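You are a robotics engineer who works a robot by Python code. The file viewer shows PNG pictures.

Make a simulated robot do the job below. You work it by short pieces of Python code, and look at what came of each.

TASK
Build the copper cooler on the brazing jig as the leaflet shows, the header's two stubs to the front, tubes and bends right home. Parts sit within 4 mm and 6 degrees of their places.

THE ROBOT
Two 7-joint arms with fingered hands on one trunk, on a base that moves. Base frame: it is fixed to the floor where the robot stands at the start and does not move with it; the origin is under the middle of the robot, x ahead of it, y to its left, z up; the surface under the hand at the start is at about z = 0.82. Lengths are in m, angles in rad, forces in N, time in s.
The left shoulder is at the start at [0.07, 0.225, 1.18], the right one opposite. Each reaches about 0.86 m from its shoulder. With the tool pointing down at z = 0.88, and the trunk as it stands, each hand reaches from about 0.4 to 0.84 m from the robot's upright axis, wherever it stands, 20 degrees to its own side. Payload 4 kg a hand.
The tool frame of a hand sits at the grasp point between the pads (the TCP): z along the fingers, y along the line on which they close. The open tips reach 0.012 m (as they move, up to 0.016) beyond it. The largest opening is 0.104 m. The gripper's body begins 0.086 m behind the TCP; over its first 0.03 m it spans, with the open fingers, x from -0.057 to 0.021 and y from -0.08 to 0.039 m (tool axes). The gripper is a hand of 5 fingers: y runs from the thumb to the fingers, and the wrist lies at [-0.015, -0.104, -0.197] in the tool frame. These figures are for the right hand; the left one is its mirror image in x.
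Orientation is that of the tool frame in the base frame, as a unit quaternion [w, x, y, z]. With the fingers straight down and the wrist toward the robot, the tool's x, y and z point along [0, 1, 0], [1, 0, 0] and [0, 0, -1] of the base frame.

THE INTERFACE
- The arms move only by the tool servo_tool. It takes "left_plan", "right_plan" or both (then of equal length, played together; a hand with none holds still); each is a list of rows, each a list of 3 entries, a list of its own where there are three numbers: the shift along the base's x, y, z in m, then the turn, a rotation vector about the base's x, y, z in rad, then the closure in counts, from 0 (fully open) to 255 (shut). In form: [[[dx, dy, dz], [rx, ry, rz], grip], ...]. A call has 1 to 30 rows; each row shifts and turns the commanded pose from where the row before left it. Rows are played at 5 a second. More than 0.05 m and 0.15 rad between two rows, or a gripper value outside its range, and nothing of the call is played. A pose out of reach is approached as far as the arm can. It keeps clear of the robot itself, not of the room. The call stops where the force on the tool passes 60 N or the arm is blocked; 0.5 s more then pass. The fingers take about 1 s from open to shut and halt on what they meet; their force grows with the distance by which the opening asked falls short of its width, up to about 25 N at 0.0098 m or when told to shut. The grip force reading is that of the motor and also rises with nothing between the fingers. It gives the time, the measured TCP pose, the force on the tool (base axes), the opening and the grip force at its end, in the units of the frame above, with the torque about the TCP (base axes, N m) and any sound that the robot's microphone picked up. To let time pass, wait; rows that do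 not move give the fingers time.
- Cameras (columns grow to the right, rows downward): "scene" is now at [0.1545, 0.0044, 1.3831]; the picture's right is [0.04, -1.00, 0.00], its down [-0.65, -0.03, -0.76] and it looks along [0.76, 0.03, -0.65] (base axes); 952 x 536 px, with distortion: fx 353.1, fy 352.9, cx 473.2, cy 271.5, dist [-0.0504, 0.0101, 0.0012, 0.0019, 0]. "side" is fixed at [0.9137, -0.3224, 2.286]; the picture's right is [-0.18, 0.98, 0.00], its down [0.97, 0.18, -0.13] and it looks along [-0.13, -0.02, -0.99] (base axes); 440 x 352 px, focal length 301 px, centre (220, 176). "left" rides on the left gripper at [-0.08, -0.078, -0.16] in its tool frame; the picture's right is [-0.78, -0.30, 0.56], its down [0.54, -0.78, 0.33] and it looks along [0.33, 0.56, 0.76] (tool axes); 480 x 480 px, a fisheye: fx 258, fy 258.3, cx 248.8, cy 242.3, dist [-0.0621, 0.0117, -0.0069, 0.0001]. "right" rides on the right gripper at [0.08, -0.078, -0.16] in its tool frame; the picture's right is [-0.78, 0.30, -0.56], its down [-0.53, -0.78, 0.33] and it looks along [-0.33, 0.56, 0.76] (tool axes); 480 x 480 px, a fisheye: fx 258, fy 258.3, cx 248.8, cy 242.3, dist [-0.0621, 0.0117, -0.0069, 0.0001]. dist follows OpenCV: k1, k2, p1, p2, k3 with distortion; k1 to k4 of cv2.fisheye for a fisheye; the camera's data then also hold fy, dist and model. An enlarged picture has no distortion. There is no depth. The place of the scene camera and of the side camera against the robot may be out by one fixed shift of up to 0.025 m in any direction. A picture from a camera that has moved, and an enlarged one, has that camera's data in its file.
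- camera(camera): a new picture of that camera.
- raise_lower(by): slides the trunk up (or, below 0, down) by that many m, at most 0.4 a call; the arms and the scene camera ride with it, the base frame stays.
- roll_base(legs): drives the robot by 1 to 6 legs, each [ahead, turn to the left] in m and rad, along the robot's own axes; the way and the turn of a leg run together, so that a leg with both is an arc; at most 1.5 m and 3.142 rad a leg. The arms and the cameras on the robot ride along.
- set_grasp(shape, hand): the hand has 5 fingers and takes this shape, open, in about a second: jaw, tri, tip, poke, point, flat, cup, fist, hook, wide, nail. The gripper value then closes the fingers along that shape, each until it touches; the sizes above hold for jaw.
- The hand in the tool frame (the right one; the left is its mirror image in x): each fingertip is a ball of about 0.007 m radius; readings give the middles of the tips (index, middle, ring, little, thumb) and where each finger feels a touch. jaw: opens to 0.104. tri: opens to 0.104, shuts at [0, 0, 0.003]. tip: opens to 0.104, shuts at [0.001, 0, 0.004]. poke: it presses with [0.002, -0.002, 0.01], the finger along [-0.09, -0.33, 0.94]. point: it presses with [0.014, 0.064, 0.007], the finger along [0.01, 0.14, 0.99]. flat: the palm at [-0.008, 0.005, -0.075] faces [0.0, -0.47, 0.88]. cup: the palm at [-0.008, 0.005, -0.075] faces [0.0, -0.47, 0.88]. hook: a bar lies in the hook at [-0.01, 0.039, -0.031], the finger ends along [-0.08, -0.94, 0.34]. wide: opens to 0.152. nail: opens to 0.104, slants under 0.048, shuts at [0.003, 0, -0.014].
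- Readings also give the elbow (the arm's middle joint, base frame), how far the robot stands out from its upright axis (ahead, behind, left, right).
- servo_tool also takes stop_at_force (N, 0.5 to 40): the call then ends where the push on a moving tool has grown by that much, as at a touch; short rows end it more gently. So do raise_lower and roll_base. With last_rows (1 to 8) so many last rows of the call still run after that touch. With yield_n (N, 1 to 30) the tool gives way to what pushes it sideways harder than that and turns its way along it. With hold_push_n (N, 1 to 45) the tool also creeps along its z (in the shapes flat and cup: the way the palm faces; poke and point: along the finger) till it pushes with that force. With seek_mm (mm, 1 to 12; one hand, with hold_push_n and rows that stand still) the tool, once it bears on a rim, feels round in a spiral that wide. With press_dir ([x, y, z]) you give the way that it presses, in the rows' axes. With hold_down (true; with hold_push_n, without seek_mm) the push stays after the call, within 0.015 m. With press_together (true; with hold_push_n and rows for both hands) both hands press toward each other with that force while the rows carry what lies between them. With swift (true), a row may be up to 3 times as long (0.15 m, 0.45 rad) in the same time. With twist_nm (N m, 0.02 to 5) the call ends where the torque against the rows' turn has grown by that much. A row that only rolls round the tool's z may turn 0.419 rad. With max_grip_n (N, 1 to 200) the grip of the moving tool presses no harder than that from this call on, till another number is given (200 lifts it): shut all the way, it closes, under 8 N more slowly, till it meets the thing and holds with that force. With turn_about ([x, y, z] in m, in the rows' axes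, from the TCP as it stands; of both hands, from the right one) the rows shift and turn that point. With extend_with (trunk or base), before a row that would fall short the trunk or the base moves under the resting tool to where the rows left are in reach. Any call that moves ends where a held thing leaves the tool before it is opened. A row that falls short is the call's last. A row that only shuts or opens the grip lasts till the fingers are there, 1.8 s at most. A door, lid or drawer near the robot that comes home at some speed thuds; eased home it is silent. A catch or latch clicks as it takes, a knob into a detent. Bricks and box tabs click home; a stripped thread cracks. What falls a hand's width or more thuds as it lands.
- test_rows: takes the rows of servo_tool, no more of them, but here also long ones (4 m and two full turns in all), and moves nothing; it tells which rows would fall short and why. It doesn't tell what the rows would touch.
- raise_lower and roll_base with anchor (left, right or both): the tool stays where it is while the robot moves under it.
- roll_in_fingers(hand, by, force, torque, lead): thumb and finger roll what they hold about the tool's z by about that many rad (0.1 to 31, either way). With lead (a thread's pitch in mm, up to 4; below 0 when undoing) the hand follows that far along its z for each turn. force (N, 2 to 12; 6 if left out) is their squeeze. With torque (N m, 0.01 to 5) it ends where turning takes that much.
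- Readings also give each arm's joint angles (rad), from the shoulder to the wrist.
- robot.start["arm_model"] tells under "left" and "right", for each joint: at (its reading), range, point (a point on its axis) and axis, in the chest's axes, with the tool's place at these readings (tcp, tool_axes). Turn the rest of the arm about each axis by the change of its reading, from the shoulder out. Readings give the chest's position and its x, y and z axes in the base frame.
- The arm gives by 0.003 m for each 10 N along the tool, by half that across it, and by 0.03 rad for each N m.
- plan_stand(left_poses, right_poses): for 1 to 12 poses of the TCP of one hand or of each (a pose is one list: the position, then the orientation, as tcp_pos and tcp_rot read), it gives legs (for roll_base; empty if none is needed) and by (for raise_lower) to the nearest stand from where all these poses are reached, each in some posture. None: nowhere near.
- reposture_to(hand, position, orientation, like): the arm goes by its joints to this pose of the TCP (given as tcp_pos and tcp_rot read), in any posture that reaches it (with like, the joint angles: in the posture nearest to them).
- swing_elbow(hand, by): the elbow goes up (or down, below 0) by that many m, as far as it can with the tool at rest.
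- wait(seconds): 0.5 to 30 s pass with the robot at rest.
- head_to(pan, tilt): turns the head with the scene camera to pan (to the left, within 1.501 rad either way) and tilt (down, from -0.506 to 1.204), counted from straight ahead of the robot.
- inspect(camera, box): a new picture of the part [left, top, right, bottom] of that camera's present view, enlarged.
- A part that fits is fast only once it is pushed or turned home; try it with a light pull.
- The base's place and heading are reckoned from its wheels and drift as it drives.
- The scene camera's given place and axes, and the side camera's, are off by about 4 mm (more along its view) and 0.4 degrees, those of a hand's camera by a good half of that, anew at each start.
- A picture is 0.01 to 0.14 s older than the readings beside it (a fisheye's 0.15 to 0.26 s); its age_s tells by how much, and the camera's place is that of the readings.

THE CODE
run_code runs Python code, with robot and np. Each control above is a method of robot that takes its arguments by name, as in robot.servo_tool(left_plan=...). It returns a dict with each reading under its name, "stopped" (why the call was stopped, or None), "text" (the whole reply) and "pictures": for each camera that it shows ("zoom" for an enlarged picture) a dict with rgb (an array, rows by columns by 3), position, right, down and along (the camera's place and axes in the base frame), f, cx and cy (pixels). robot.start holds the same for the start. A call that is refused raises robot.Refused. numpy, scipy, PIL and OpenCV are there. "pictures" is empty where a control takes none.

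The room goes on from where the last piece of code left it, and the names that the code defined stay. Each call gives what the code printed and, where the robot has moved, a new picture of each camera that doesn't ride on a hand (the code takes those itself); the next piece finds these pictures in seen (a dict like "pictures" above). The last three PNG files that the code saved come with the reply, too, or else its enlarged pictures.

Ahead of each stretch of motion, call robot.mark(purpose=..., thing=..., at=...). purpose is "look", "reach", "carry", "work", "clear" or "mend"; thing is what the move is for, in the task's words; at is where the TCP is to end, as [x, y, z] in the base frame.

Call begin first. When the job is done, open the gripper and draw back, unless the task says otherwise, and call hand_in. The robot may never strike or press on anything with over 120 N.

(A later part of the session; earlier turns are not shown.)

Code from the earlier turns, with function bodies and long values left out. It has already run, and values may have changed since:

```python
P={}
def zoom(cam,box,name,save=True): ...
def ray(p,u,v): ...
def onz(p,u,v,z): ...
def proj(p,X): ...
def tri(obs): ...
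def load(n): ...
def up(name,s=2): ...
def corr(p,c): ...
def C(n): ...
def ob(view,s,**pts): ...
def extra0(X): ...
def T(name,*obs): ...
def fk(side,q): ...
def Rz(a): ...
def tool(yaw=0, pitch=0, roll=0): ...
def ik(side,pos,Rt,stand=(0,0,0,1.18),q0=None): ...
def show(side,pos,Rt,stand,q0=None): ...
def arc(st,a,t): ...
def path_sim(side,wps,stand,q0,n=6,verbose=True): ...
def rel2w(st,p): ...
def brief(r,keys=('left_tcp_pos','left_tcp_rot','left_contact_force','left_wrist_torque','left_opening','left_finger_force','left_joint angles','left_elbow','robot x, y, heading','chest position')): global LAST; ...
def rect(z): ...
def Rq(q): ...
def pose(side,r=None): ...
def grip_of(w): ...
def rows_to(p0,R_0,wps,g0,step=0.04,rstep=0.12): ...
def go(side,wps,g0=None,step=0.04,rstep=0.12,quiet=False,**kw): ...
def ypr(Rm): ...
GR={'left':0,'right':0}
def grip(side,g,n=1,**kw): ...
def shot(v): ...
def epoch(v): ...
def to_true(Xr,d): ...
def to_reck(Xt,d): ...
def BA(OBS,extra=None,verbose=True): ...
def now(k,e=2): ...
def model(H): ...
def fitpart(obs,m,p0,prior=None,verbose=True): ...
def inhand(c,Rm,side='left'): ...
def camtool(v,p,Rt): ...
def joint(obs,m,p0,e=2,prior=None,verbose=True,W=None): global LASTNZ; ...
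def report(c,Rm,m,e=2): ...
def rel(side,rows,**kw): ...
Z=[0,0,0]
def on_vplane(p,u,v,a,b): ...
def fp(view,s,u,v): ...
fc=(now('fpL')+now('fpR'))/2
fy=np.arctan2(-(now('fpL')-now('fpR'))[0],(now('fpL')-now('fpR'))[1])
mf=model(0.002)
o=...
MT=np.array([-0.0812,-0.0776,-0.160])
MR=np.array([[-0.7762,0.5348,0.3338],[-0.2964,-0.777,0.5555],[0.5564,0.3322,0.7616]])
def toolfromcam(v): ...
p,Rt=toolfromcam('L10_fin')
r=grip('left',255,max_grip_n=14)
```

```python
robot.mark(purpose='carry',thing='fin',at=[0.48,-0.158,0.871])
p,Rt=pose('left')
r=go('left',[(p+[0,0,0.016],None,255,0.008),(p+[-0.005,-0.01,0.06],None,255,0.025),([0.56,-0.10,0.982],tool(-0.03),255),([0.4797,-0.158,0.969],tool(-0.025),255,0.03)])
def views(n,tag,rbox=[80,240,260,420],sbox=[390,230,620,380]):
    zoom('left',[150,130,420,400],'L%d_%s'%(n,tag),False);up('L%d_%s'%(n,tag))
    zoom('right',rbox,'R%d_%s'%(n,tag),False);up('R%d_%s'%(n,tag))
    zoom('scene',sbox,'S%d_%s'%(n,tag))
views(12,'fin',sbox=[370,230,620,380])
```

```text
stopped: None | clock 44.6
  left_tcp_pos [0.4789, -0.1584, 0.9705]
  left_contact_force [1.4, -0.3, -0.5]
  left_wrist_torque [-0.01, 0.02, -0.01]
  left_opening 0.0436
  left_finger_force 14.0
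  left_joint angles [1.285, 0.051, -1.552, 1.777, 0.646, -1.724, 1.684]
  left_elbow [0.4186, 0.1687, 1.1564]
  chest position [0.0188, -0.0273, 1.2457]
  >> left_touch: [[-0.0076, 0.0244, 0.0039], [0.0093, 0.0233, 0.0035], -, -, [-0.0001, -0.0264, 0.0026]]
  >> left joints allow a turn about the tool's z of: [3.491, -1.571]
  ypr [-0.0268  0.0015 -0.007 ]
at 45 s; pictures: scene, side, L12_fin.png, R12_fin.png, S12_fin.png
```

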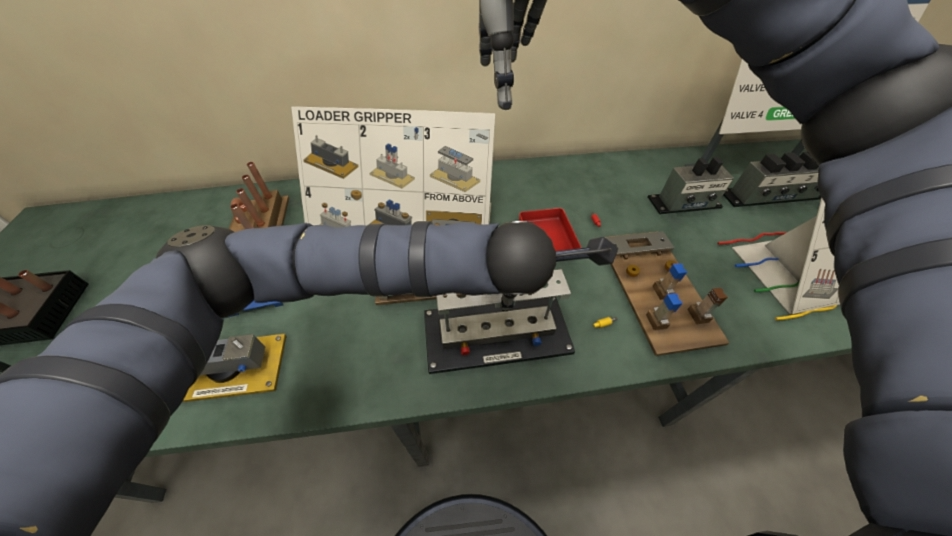

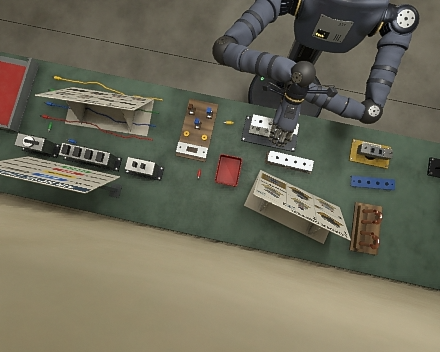

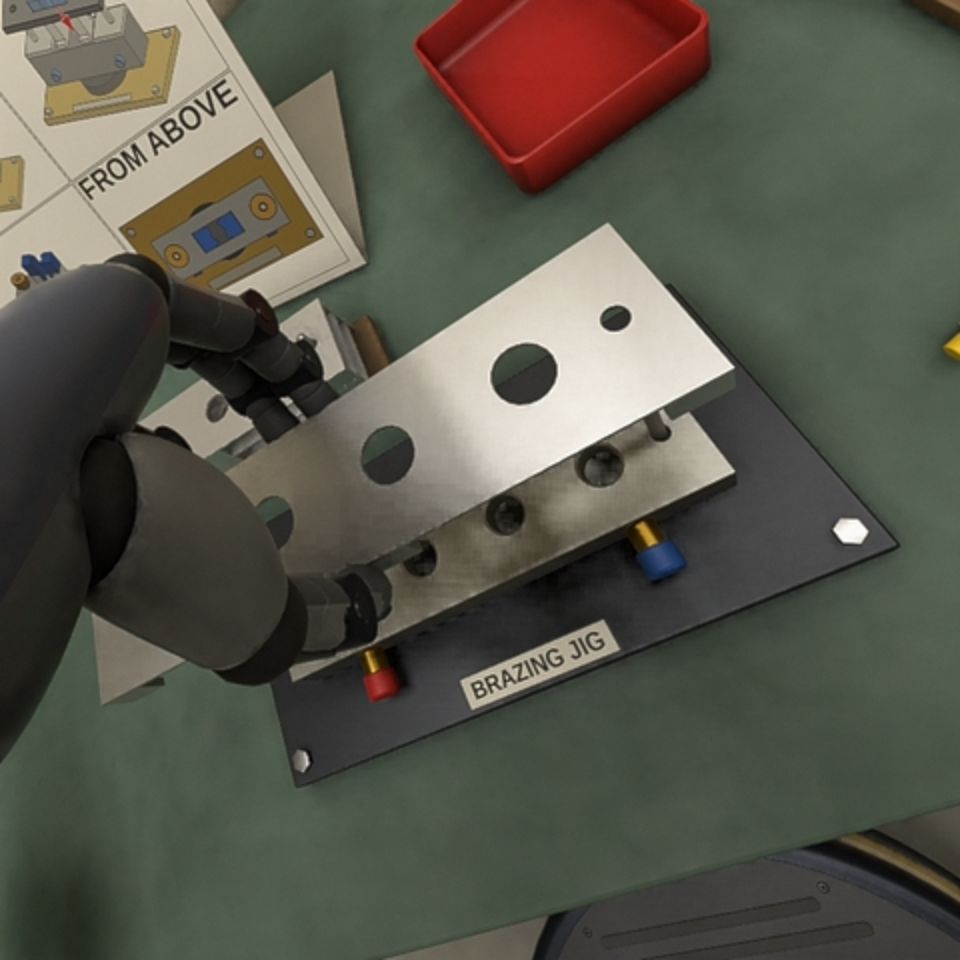

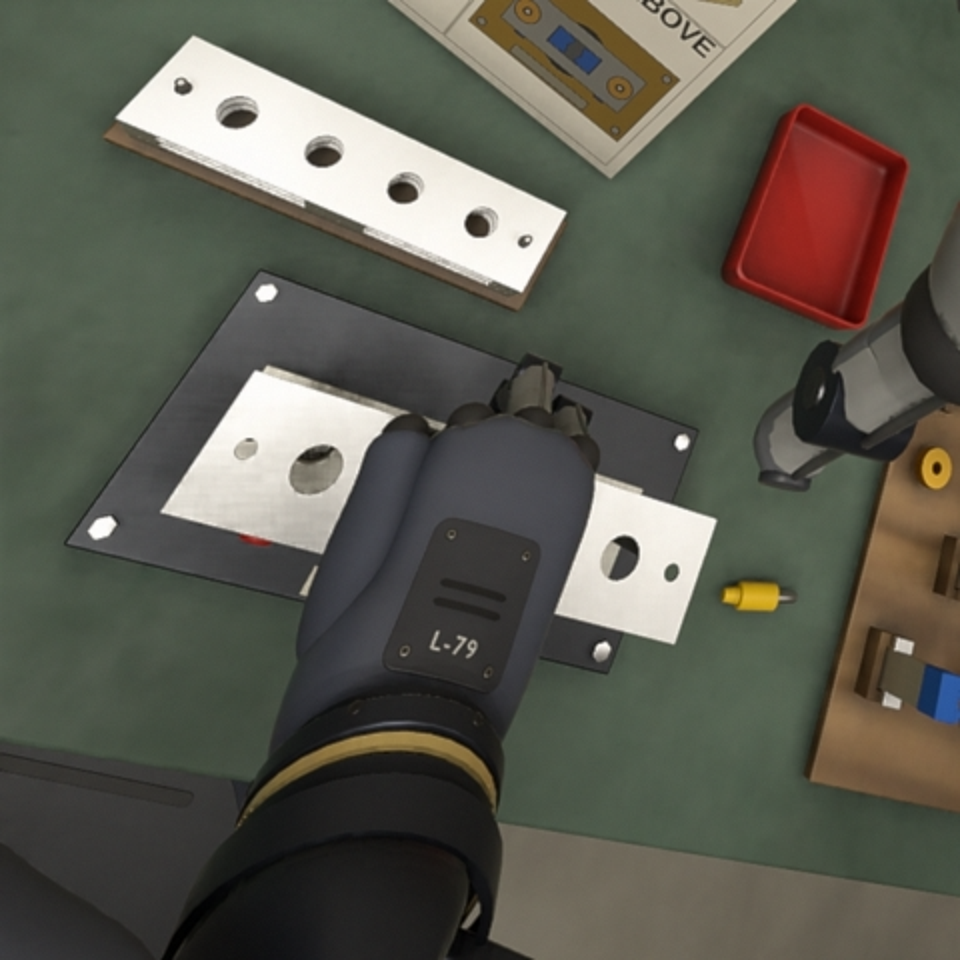

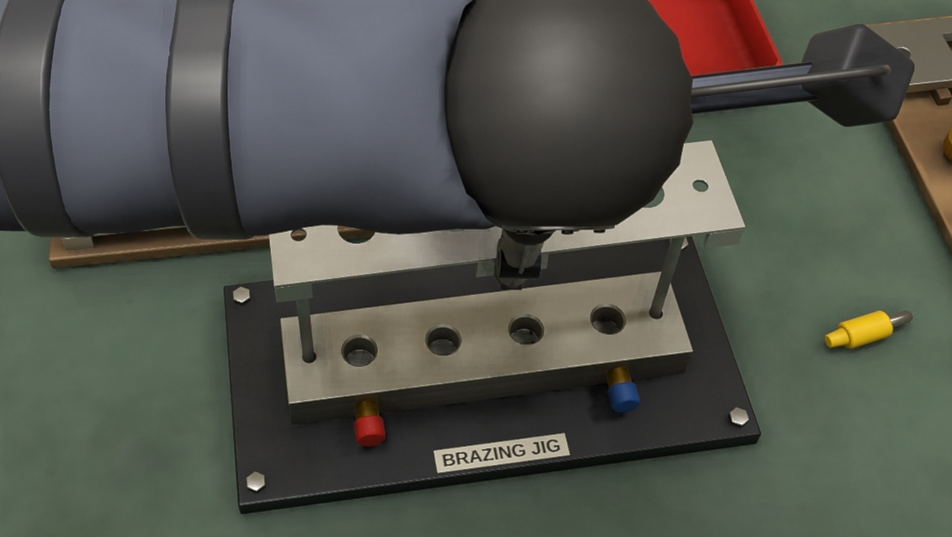

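```python
o={'L12_fin':(2,dict(pR=(615.5,318),h4=(524,374),h3=(387.5,454.5),BR=(607.5,223),FR=(734.5,369),FL=(101,705.5)),dict(bFR=(850,530.5),bFL=(302,761))),
   'R12_fin':(2,dict(pL=(245.5,448.5),pR=(671.5,572.5),h1=(316,469),h4=(620,557.5),BL=(253,369),FL=(161,513),BR=(716.5,519.5),FR=(675,644)),dict(bBL=(266,292.5),bFL=(102.5,527.5),bBR=(682,442),bFR=(602,650))),
   'S12_fin':(1,dict(pL=(298.5,234.5),pR=(701,185.5),FL=(275,286),FR=(744.5,227),BR=(712,141)),dict(bBL=(241.5,294),bFL=(256,480.5),bFR=(739,415.5)))}
for sub in (['R12_fin'],['R12_fin','S12_fin'],list(o)):
    c,Rm=joint({k:o[k] for k in sub},mf,[0.48,-0.157,0.97]); report(c,Rm,mf)
print(inhand(c,Rm))
```

```text
centre [ 0.4762 -0.1582  0.9738] rotvec [ 0.0021  0.0178 -0.023 ] {'R12_fin': '0.32 BL 0.8'}
 pin L hole-pin mm [-3.4  -1.47] gap to tip 30.1
 pin R hole-pin mm [-3.05 -1.53] gap to tip 22.8
centre [ 0.4762 -0.1581  0.9728] rotvec [-0.0026 -0.0108 -0.0219] {'R12_fin': '0.34 BL 0.9', 'S12_fin': '0.31 FR 0.6'}
 pin L hole-pin mm [-3.42 -1.45] gap to tip 28.8
 pin R hole-pin mm [-2.88 -1.52] gap to tip 22.3
centre [ 0.4762 -0.1581  0.9729] rotvec [-0.0018 -0.014  -0.0215] {'L12_fin': '0.30 bFL 0.6', 'R12_fin': '0.35 BL 0.9', 'S12_fin': '0.30 FR 0.5'}
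 pin L hole-pin mm [-3.4  -1.45] gap to tip 28.9
 pin R hole-pin mm [-2.79 -1.52] gap to tip 22.3
(array([ 0.0002, -0.0027, -0.0024]), array([[ 0.0052,  1.    , -0.0055],
       [ 0.9999, -0.0053, -0.0126],
       [-0.0126, -0.0055, -0.9999]]))
at 45 s; pictures: none, as the robot has not moved
```

```python
r=rel('left',[([0.0031,0.0015,-0.004],[0.002,0.012,-0.0033],None)]+[([0,0,-0.005],Z,None)]*7,stop_at_force=3)
zoom('left',[150,130,420,400],'L13_fin',False);up('L13_fin')
zoom('right',[80,240,260,420],'R13_fin',False);up('R13_fin')
```

```text
stopped: None | clock 46.6
  left_tcp_pos [0.4814, -0.1569, 0.931]
  left_contact_force [0.6, 0.1, 0.1]
  left_wrist_torque [0.02, 0.02, -0.03]
  left_opening 0.0435
  >> left_touch: [[-0.0083, 0.0241, 0.0044], [0.009, 0.0237, 0.0041], -, -, [0.0001, -0.0258, 0.0033]]
  >> left joints allow a turn about the tool's z of: [3.316, -1.396]
  ypr [-0.0283 -0.0084 -0.0058]
at 47 s; pictures: scene, side, L13_fin.png, R13_fin.png
```

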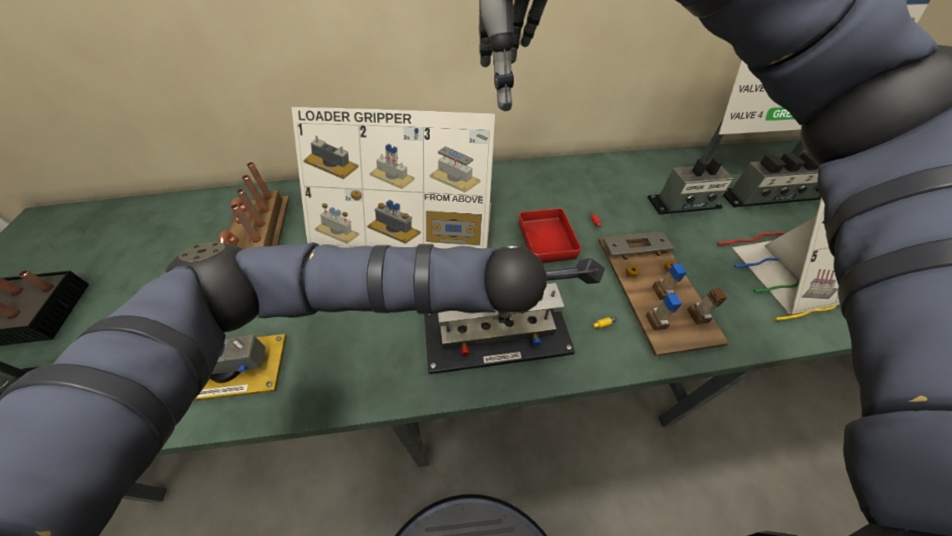

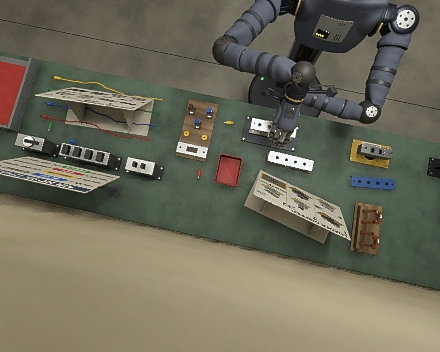

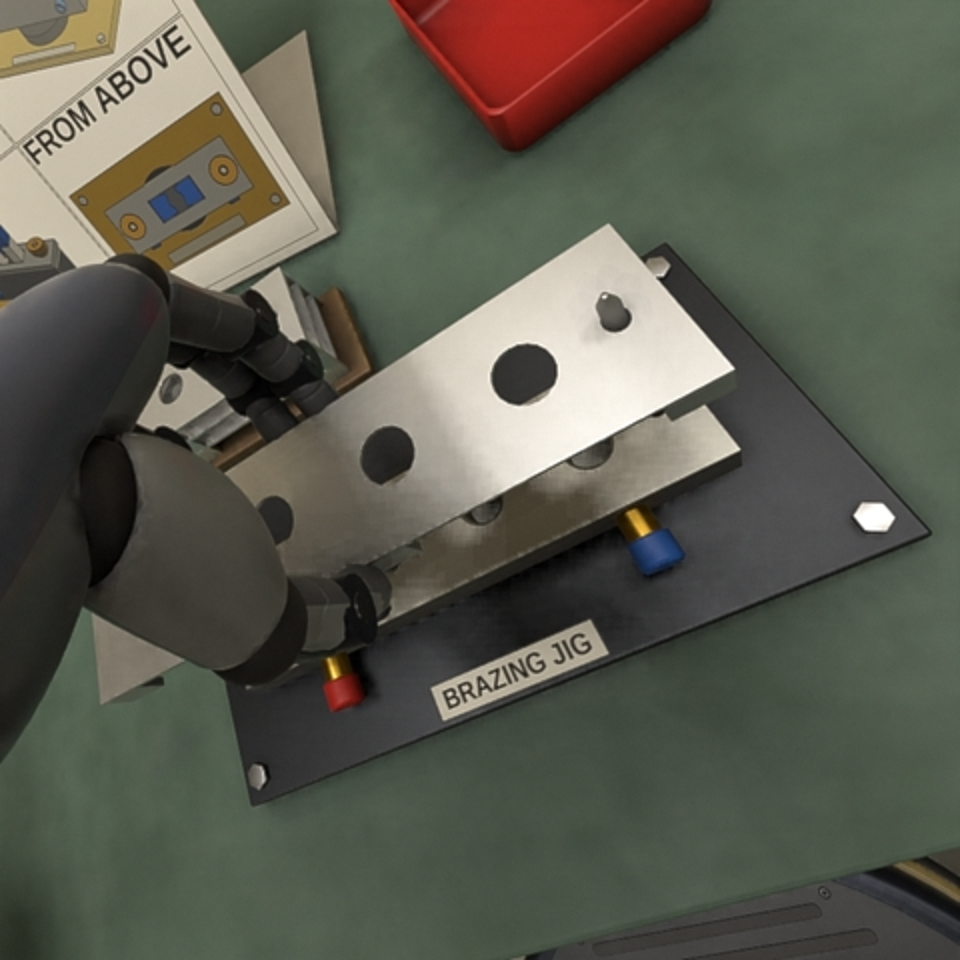

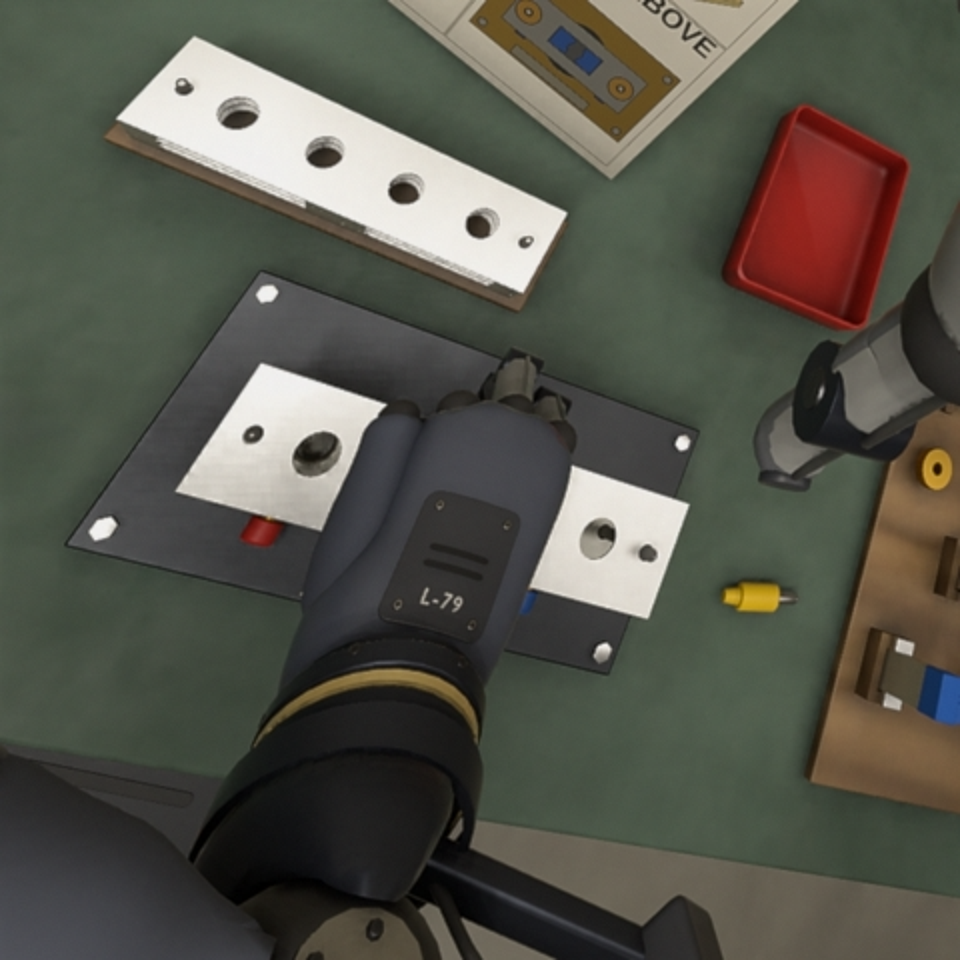

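```python
r=rel('left',[([0,0,-0.005],Z,None)]*12+[([0,0,-0.003],Z,None)],stop_at_force=4)
zoom('left',[150,130,420,400],'L14_fin',False);up('L14_fin')
```

```text
stopped: stopped in row 13 (left hand): the force on the tool changed by as much as was asked; the commanded pose now lies on the row's line, as far along as the tool got | clock 50.1
  left_tcp_pos [0.4812, -0.1569, 0.8698]
  left_contact_force [0.1, 0.2, 0.5]
  left_wrist_torque [-0.02, -0.03, -0.05]
  left_opening 0.0435
  >> left_touch: [[-0.0093, 0.0235, 0.0037], [0.0093, 0.0226, 0.0043], -, -, [-0.0007, -0.0273, 0.0027]]
  >> left joints allow a turn about the tool's z of: [1.222, -1.222]
  >> stopped in row 13 (left hand): the force on the tool changed by as much as was asked; the commanded pose now lies on the row's line, as far along as the tool got
  ypr [-0.0283 -0.0055 -0.0086]
at 50 s; pictures: scene, side, L14_fin.png
```

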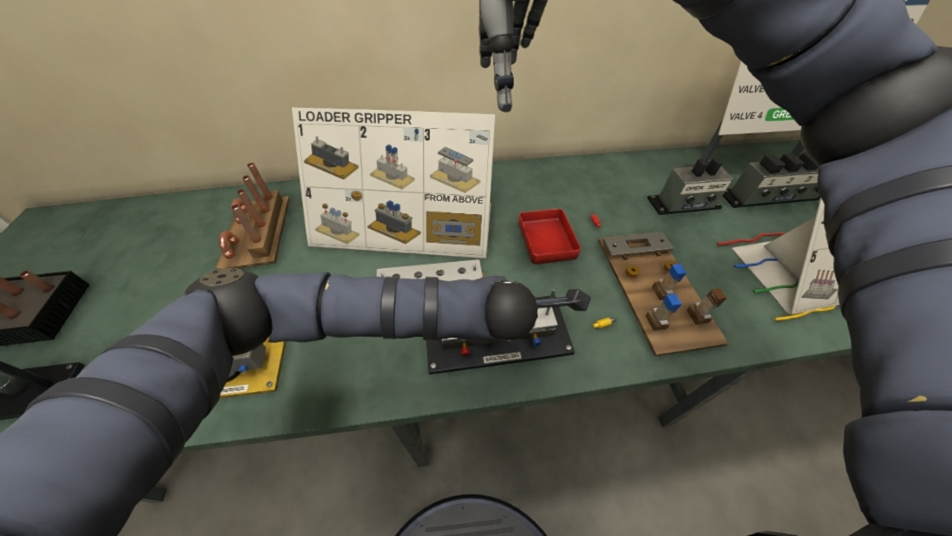

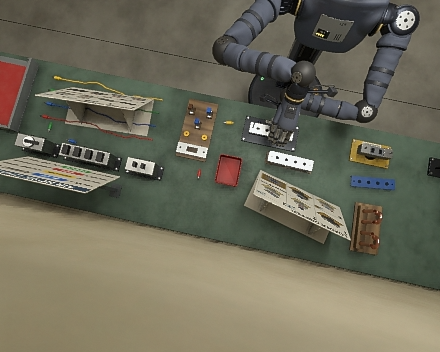

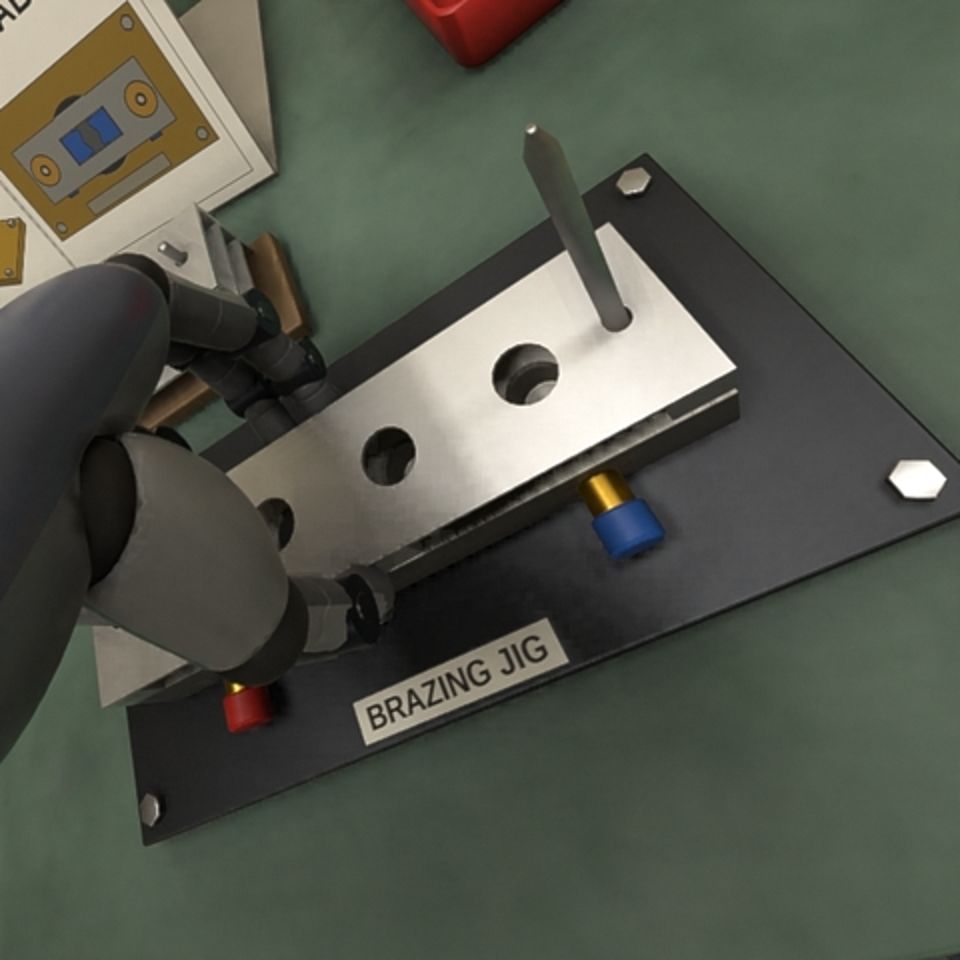

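```python
def release_and_next_fin(k):
    p,Rt=pose('left')
    robot.mark(purpose='clear',thing='fin',at=[p[0],p[1],0.96])
    r=robot.servo_tool(left_plan=[[Z,Z,85]]); GR['left']=85; brief(r,('left_tcp_pos','left_opening'))
    z=0.8877-0.013*k
    robot.mark(purpose='reach',thing='fin',at=[0.6055,-0.0436,z])
    r=go('left',[([p[0]+0.002,p[1],0.945],tool(-0.03),80),([0.50,-0.135,0.972],None,80),([0.585,-0.06,0.96],tool(-0.046),80),([0.6052,-0.0436,0.915],None,85,0.03),([0.6052,-0.0436,z+0.008],None,92,0.02),([0.6052,-0.0436,z],None,98)])
    return r
r=release_and_next_fin(1)
zoom('scene',[415,282,585,378],'S15_jig')
```

```text
stopped: None | clock 51.6
  left_tcp_pos [0.4813, -0.1571, 0.8693]
  left_opening 0.0701
  >> left_mean force: [0.05, 0.25, 0.45]
  >> right_mean force: [0.02, -0.06, -0.03]
  >> left joints allow a turn about the tool's z of: [1.222, -1.222]
stopped: None | clock 54.3
  left_tcp_pos [0.6064, -0.0424, 0.8733]
  left_contact_force [-0.1, -0.5, 0.5]
  left_wrist_torque [0.03, -0.03, 0.01]
  left_opening 0.0648
  left_finger_force 0.2
  left_joint angles [1.175, 0.344, -1.583, 1.546, 0.557, -1.26, 1.403]
  left_elbow [0.4026, 0.2639, 1.1241]
  chest position [0.0176, -0.0275, 1.2479]
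  >> left joints allow a turn about the tool's z of: [2.269, -1.745]
  ypr [-0.0453 -0.0014  0.0014]
at 54 s; pictures: scene, side, S15_jig.png
```

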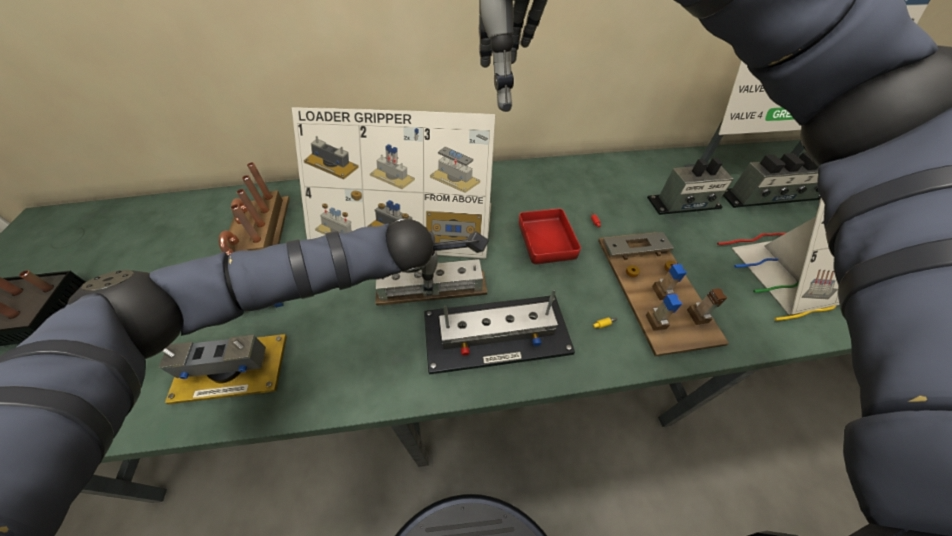

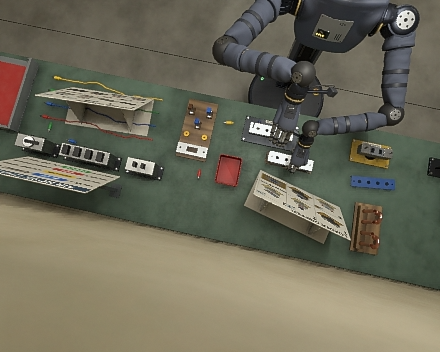

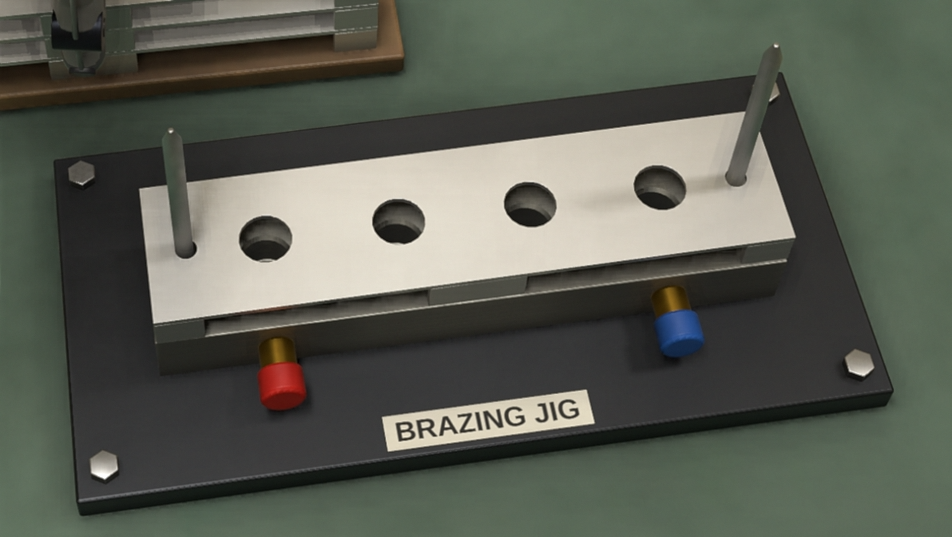

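```python
r=rel('left',[([-0.0008,-0.0005,0.0012],Z,110),(Z,Z,255)])
print(r['left_finger_force'])
zoom('scene',[370,235,490,310],'S16_fin')
```

```text
stopped: None | clock 56.0
  left_tcp_pos [0.604, -0.0442, 0.8732]
  left_contact_force [0.3, 1.4, 0.1]
  left_wrist_torque [0.01, 0.02, 0.01]
  left_opening 0.0448
  >> left_touch: [[-0.0089, 0.025, 0.0047], [0.0079, 0.0254, 0.0043], -, -, [0.0, -0.0256, 0.0024]]
  >> left joints allow a turn about the tool's z of: [2.269, -1.745]
  ypr [-0.0453 -0.0014  0.0014]
14.3
at 56 s; pictures: scene, side, S16_fin.png
```

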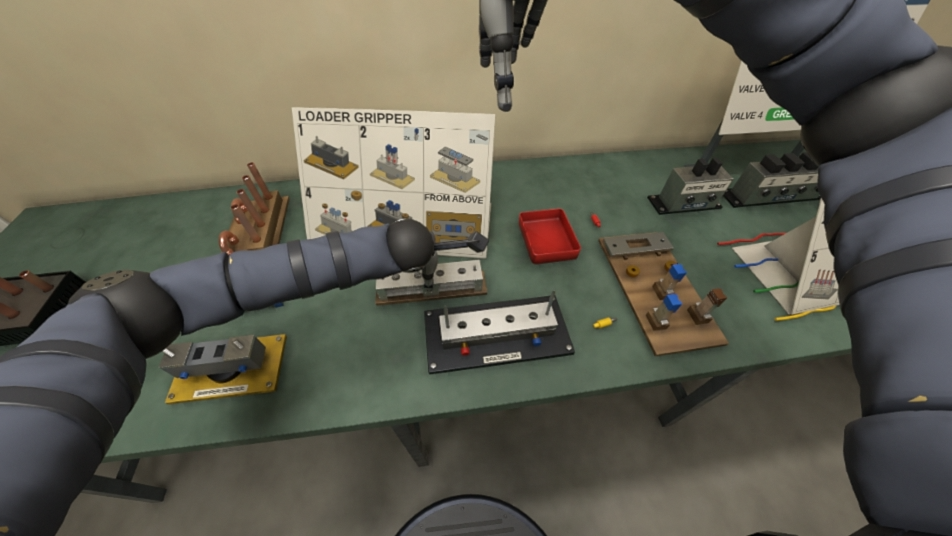

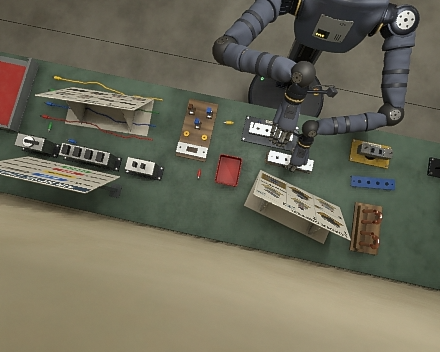

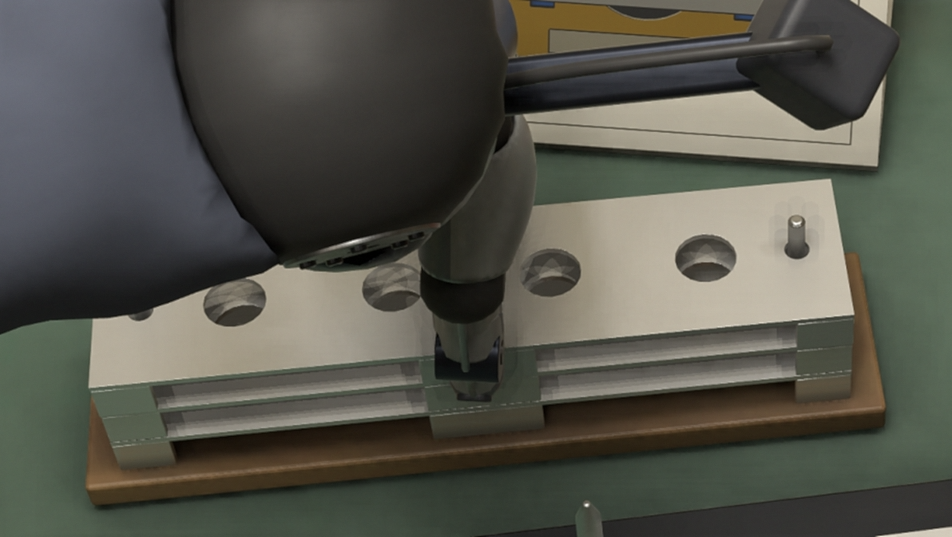

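```python
def carry_fin(tx=0.4805,ty=-0.157):
    p,Rt=pose('left')
    robot.mark(purpose='carry',thing='fin',at=[tx,ty,0.89])
    return go('left',[(p+[0,0,0.008],None,255,0.004),([p[0],p[1],0.908],None,255,0.012),([p[0]-0.005,p[1]-0.01,0.948],None,255,0.025),([0.56,-0.10,0.98],tool(-0.03,-0.005),255),([tx,ty,0.967],tool(-0.027,-0.008),255,0.03)])
r=carry_fin()
views(17,'fin',sbox=[370,230,620,380])
```

```text
stopped: None | clock 59.1
  left_tcp_pos [0.4804, -0.158, 0.9698]
  left_contact_force [0.2, 0.0, -1.5]
  left_wrist_torque [-0.02, -0.01, -0.02]
  left_opening 0.0441
  left_finger_force 13.8
  left_joint angles [1.288, 0.054, -1.555, 1.77, 0.658, -1.717, 1.676]
  left_elbow [0.4185, 0.1698, 1.1554]
  chest position [0.0187, -0.0283, 1.2476]
  >> left_touch: [[-0.0091, 0.0251, 0.0043], [0.0094, 0.0229, 0.0035], -, -, [-0.0002, -0.0251, 0.0035]]
  >> left joints allow a turn about the tool's z of: [3.491, -1.571]
  ypr [-0.0283 -0.0071  0.0013]
at 59 s; pictures: scene, side, L17_fin.png, R17_fin.png, S17_fin.png
```

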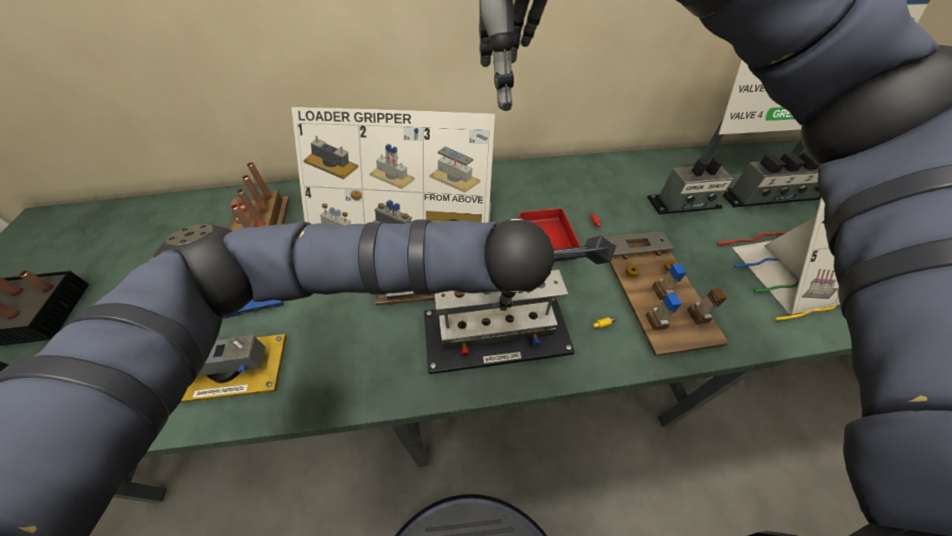

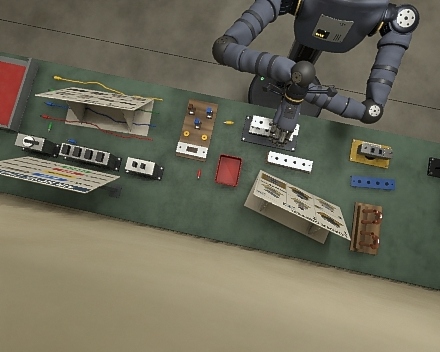

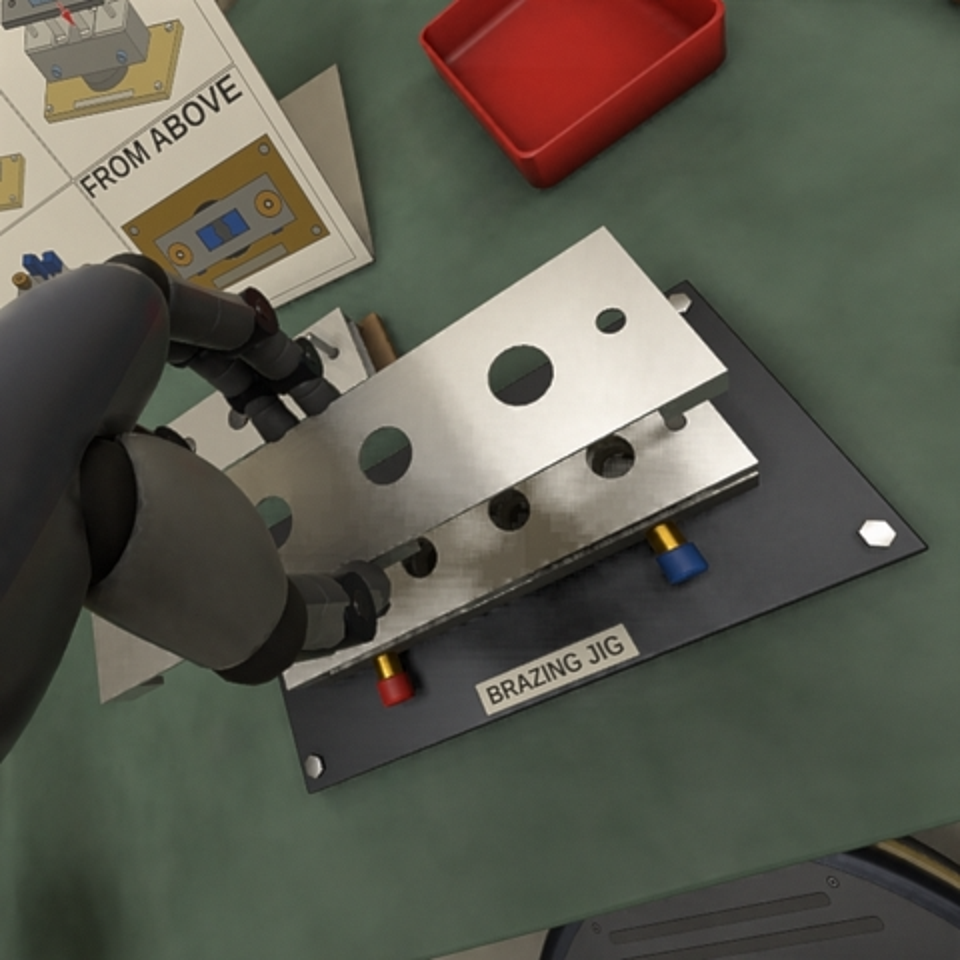

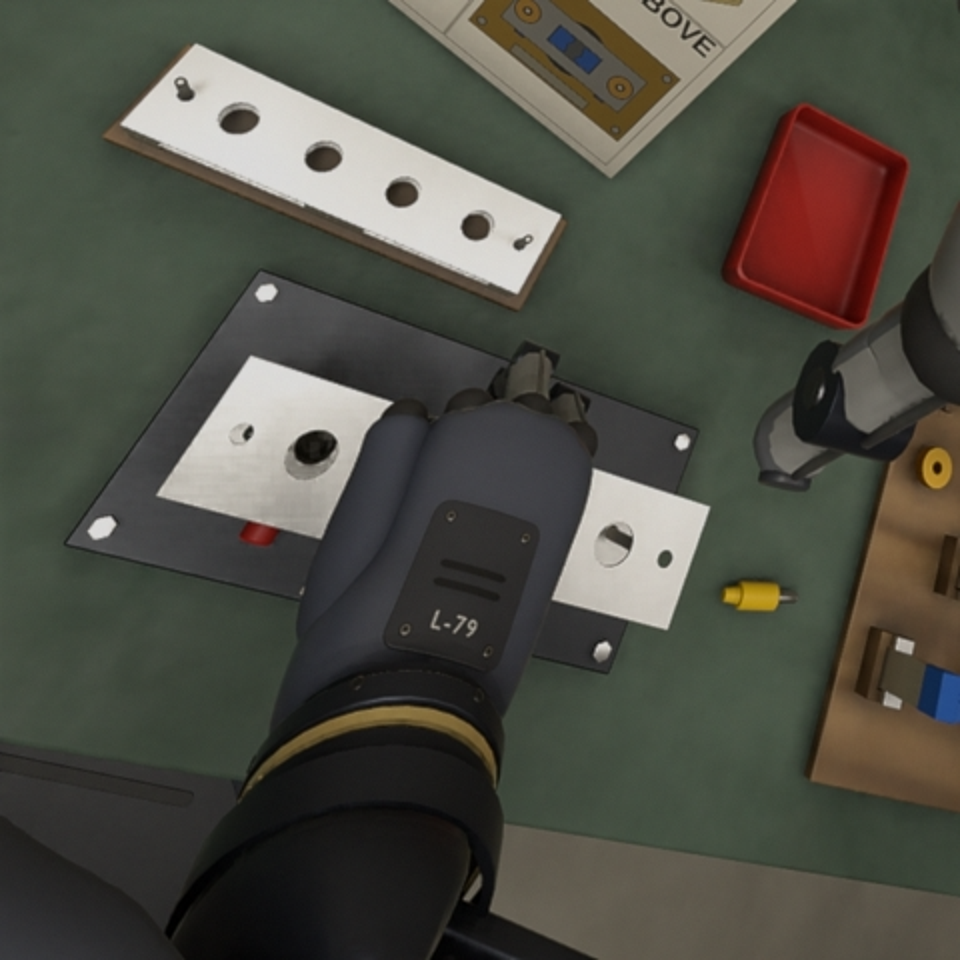

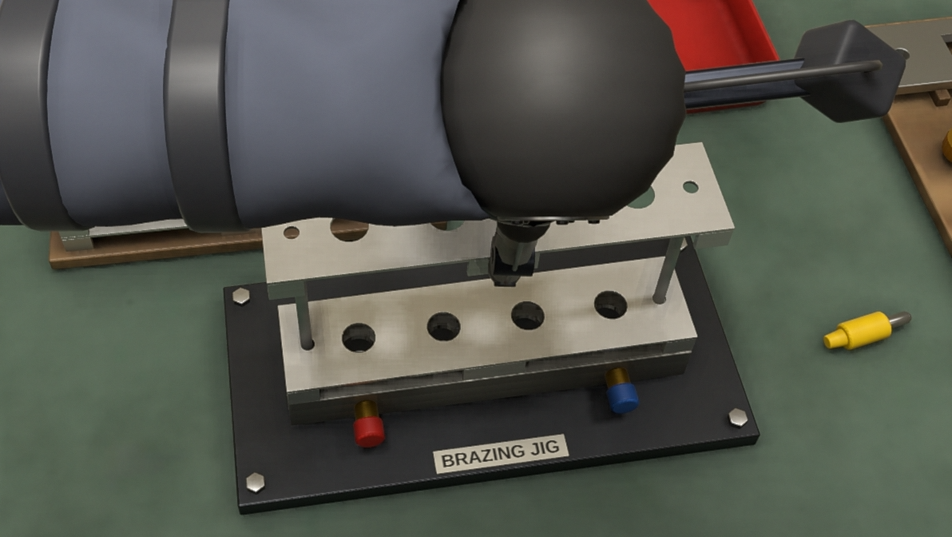

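```python
o={'L17_fin':(2,dict(pR=(611,320),h4=(520.5,375),h3=(385.5,455),BR=(603,226),FR=(727.5,371),FL=(101,703)),dict(bFR=(877,533),bFL=(315,766))),
   'R17_fin':(2,dict(pL=(241.5,433.5),pR=(665,558.5),h1=(311,454.5),h4=(614,543.5),BL=(250,355),FL=(156,496),BR=(710,507),FR=(667.5,629.5)),dict(bBL=(266,292.5),bFL=(102.5,527.5),bBR=(682,442),bFR=(602,650))),
   'S17_fin':(1,dict(pL=(291.5,232.5),pR=(691,186.5),FL=(267,283),FR=(734.5,228),BR=(702,142.5)),dict(bBL=(241,295),bFL=(255.5,481.5),bFR=(738,416.5)))}
for sub in (['R17_fin'],list(o)):
    c,Rm=joint({k:o[k] for k in sub},mf,[0.48,-0.157,0.97]); report(c,Rm,mf)
print(inhand(c,Rm)[0],toolfromcam('L17_fin')[0],toolfromcam('L12_fin')[0],toolfromcam('L13_fin')[0])
o={'R13_fin':(2,dict(pL=(253.5,434),h1=(317,453.5),h4=(598,538),BL=(261,363),FL=(176,491),BR=(689,505),FR=(648.5,618.5)),dict(bBL=(267,293.5),bFL=(103,528.5),bBR=(682.5,442.5),bFR=(602.5,651)))}
c2,Rm2=joint(o,mf,[0.48,-0.157,0.93]); report(c2,Rm2,mf)
```

```text
centre [ 0.4803 -0.1542  0.9722] rotvec [ 0.0174  0.0062 -0.0239] {'R17_fin': '0.23 BL 0.5'}
 pin L hole-pin mm [0.87 2.53] gap to tip 30.0
 pin R hole-pin mm [1.03 2.5 ] gap to tip 19.9
centre [ 0.48   -0.1548  0.9704] rotvec [ 0.0078 -0.0046 -0.0222] {'L17_fin': '0.75 bFL 1.8', 'R17_fin': '0.32 BL 1.0', 'S17_fin': '0.42 bFR 0.8'}
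 pin L hole-pin mm [0.41 1.86] gap to tip 27.3
 pin R hole-pin mm [0.9 1.8] gap to tip 19.0
[ 0.0031 -0.0005 -0.0006] [ 0.4795 -0.1574  0.9682] [ 0.4771 -0.1586  0.9695] [ 0.4817 -0.1568  0.929 ]
centre [ 0.4791 -0.157   0.9349] rotvec [-0.0027  0.0209 -0.0264] {'R13_fin': '0.18 bBR 0.4'}
 pin L hole-pin mm [-0.18 -0.3 ] gap to tip -9.2
 pin R hole-pin mm [-0.45 -0.35] gap to tip -15.6
at 59 s; pictures: none, as the robot has not moved
```

```python
r=rel('left',[([-0.0007,-0.002,-0.004],[-0.007,0.003,-0.002],None)]+[([0,0,-0.005],Z,None)]*7,stop_at_force=3)
zoom('right',[80,240,260,420],'R18_fin',False);up('R18_fin')
```

```text
stopped: None | clock 61.2
  left_tcp_pos [0.48, -0.1592, 0.9295]
  left_contact_force [0.7, -0.1, 0.1]
  left_wrist_torque [-0.01, -0.01, 0.05]
  left_opening 0.0443
  >> left_touch: [[-0.0088, 0.0235, 0.0033], [0.0085, 0.0238, 0.0031], -, -, [0.0, -0.0265, 0.0029]]
  >> left joints allow a turn about the tool's z of: [3.316, -1.396]
  ypr [-0.0283 -0.0098 -0.0072]
at 61 s; pictures: scene, side, R18_fin.png
```

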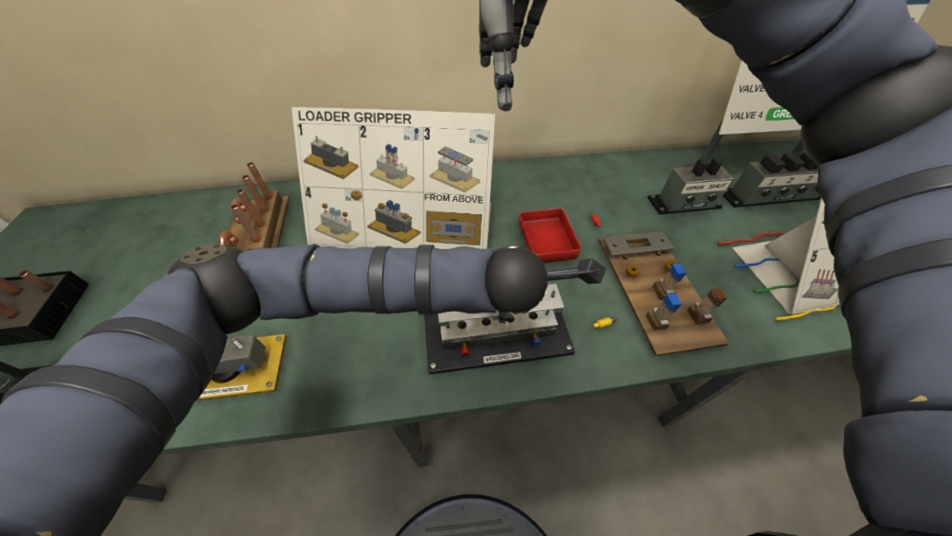

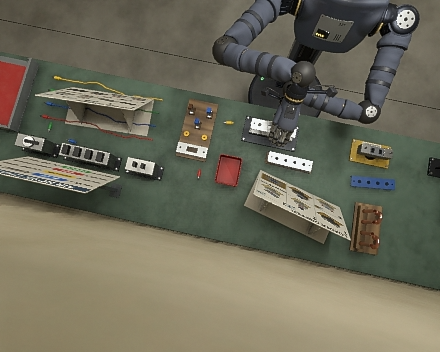

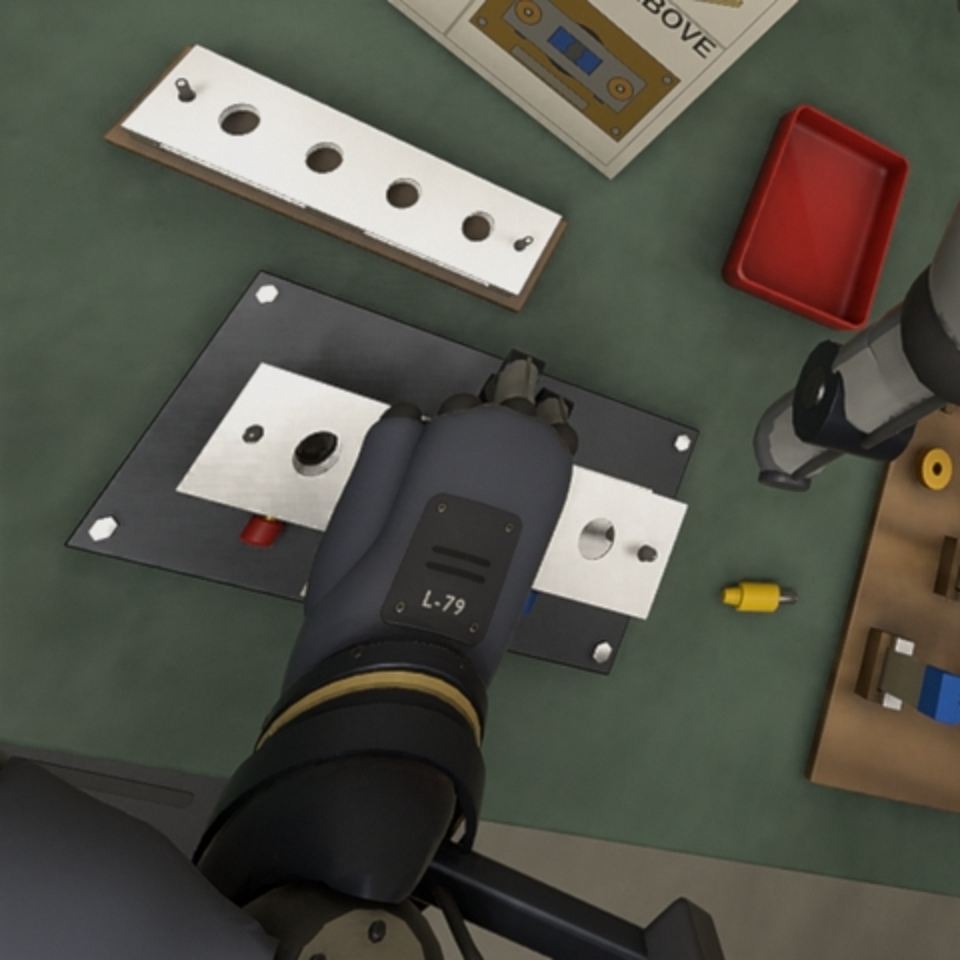

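```python
r=rel('left',[([0,0,-0.005],Z,None)]*9+[([0,0,-0.003],Z,None)],stop_at_force=4)
zoom('left',[150,130,420,400],'L19_fin',False);up('L19_fin')
```

```text
stopped: stopped in row 10 (left hand): the force on the tool changed by as much as was asked; the commanded pose now lies on the row's line, as far along as the tool got | clock 64.1
  left_tcp_pos [0.4797, -0.1583, 0.8839]
  left_contact_force [-0.7, 0.7, 0.6]
  left_wrist_torque [-0.01, -0.05, 0.04]
  left_opening 0.0442
  >> left_touch: [[-0.0086, 0.0241, 0.0048], [0.0088, 0.025, 0.0041], -, -, [-0.0007, -0.0267, 0.003]]
  >> left joints allow a turn about the tool's z of: [1.396, -1.222]
  >> stopped in row 10 (left hand): the force on the tool changed by as much as was asked; the commanded pose now lies on the row's line, as far along as the tool got
  ypr [-0.0283 -0.0084 -0.0086]
at 64 s; pictures: scene, side, L19_fin.png
```

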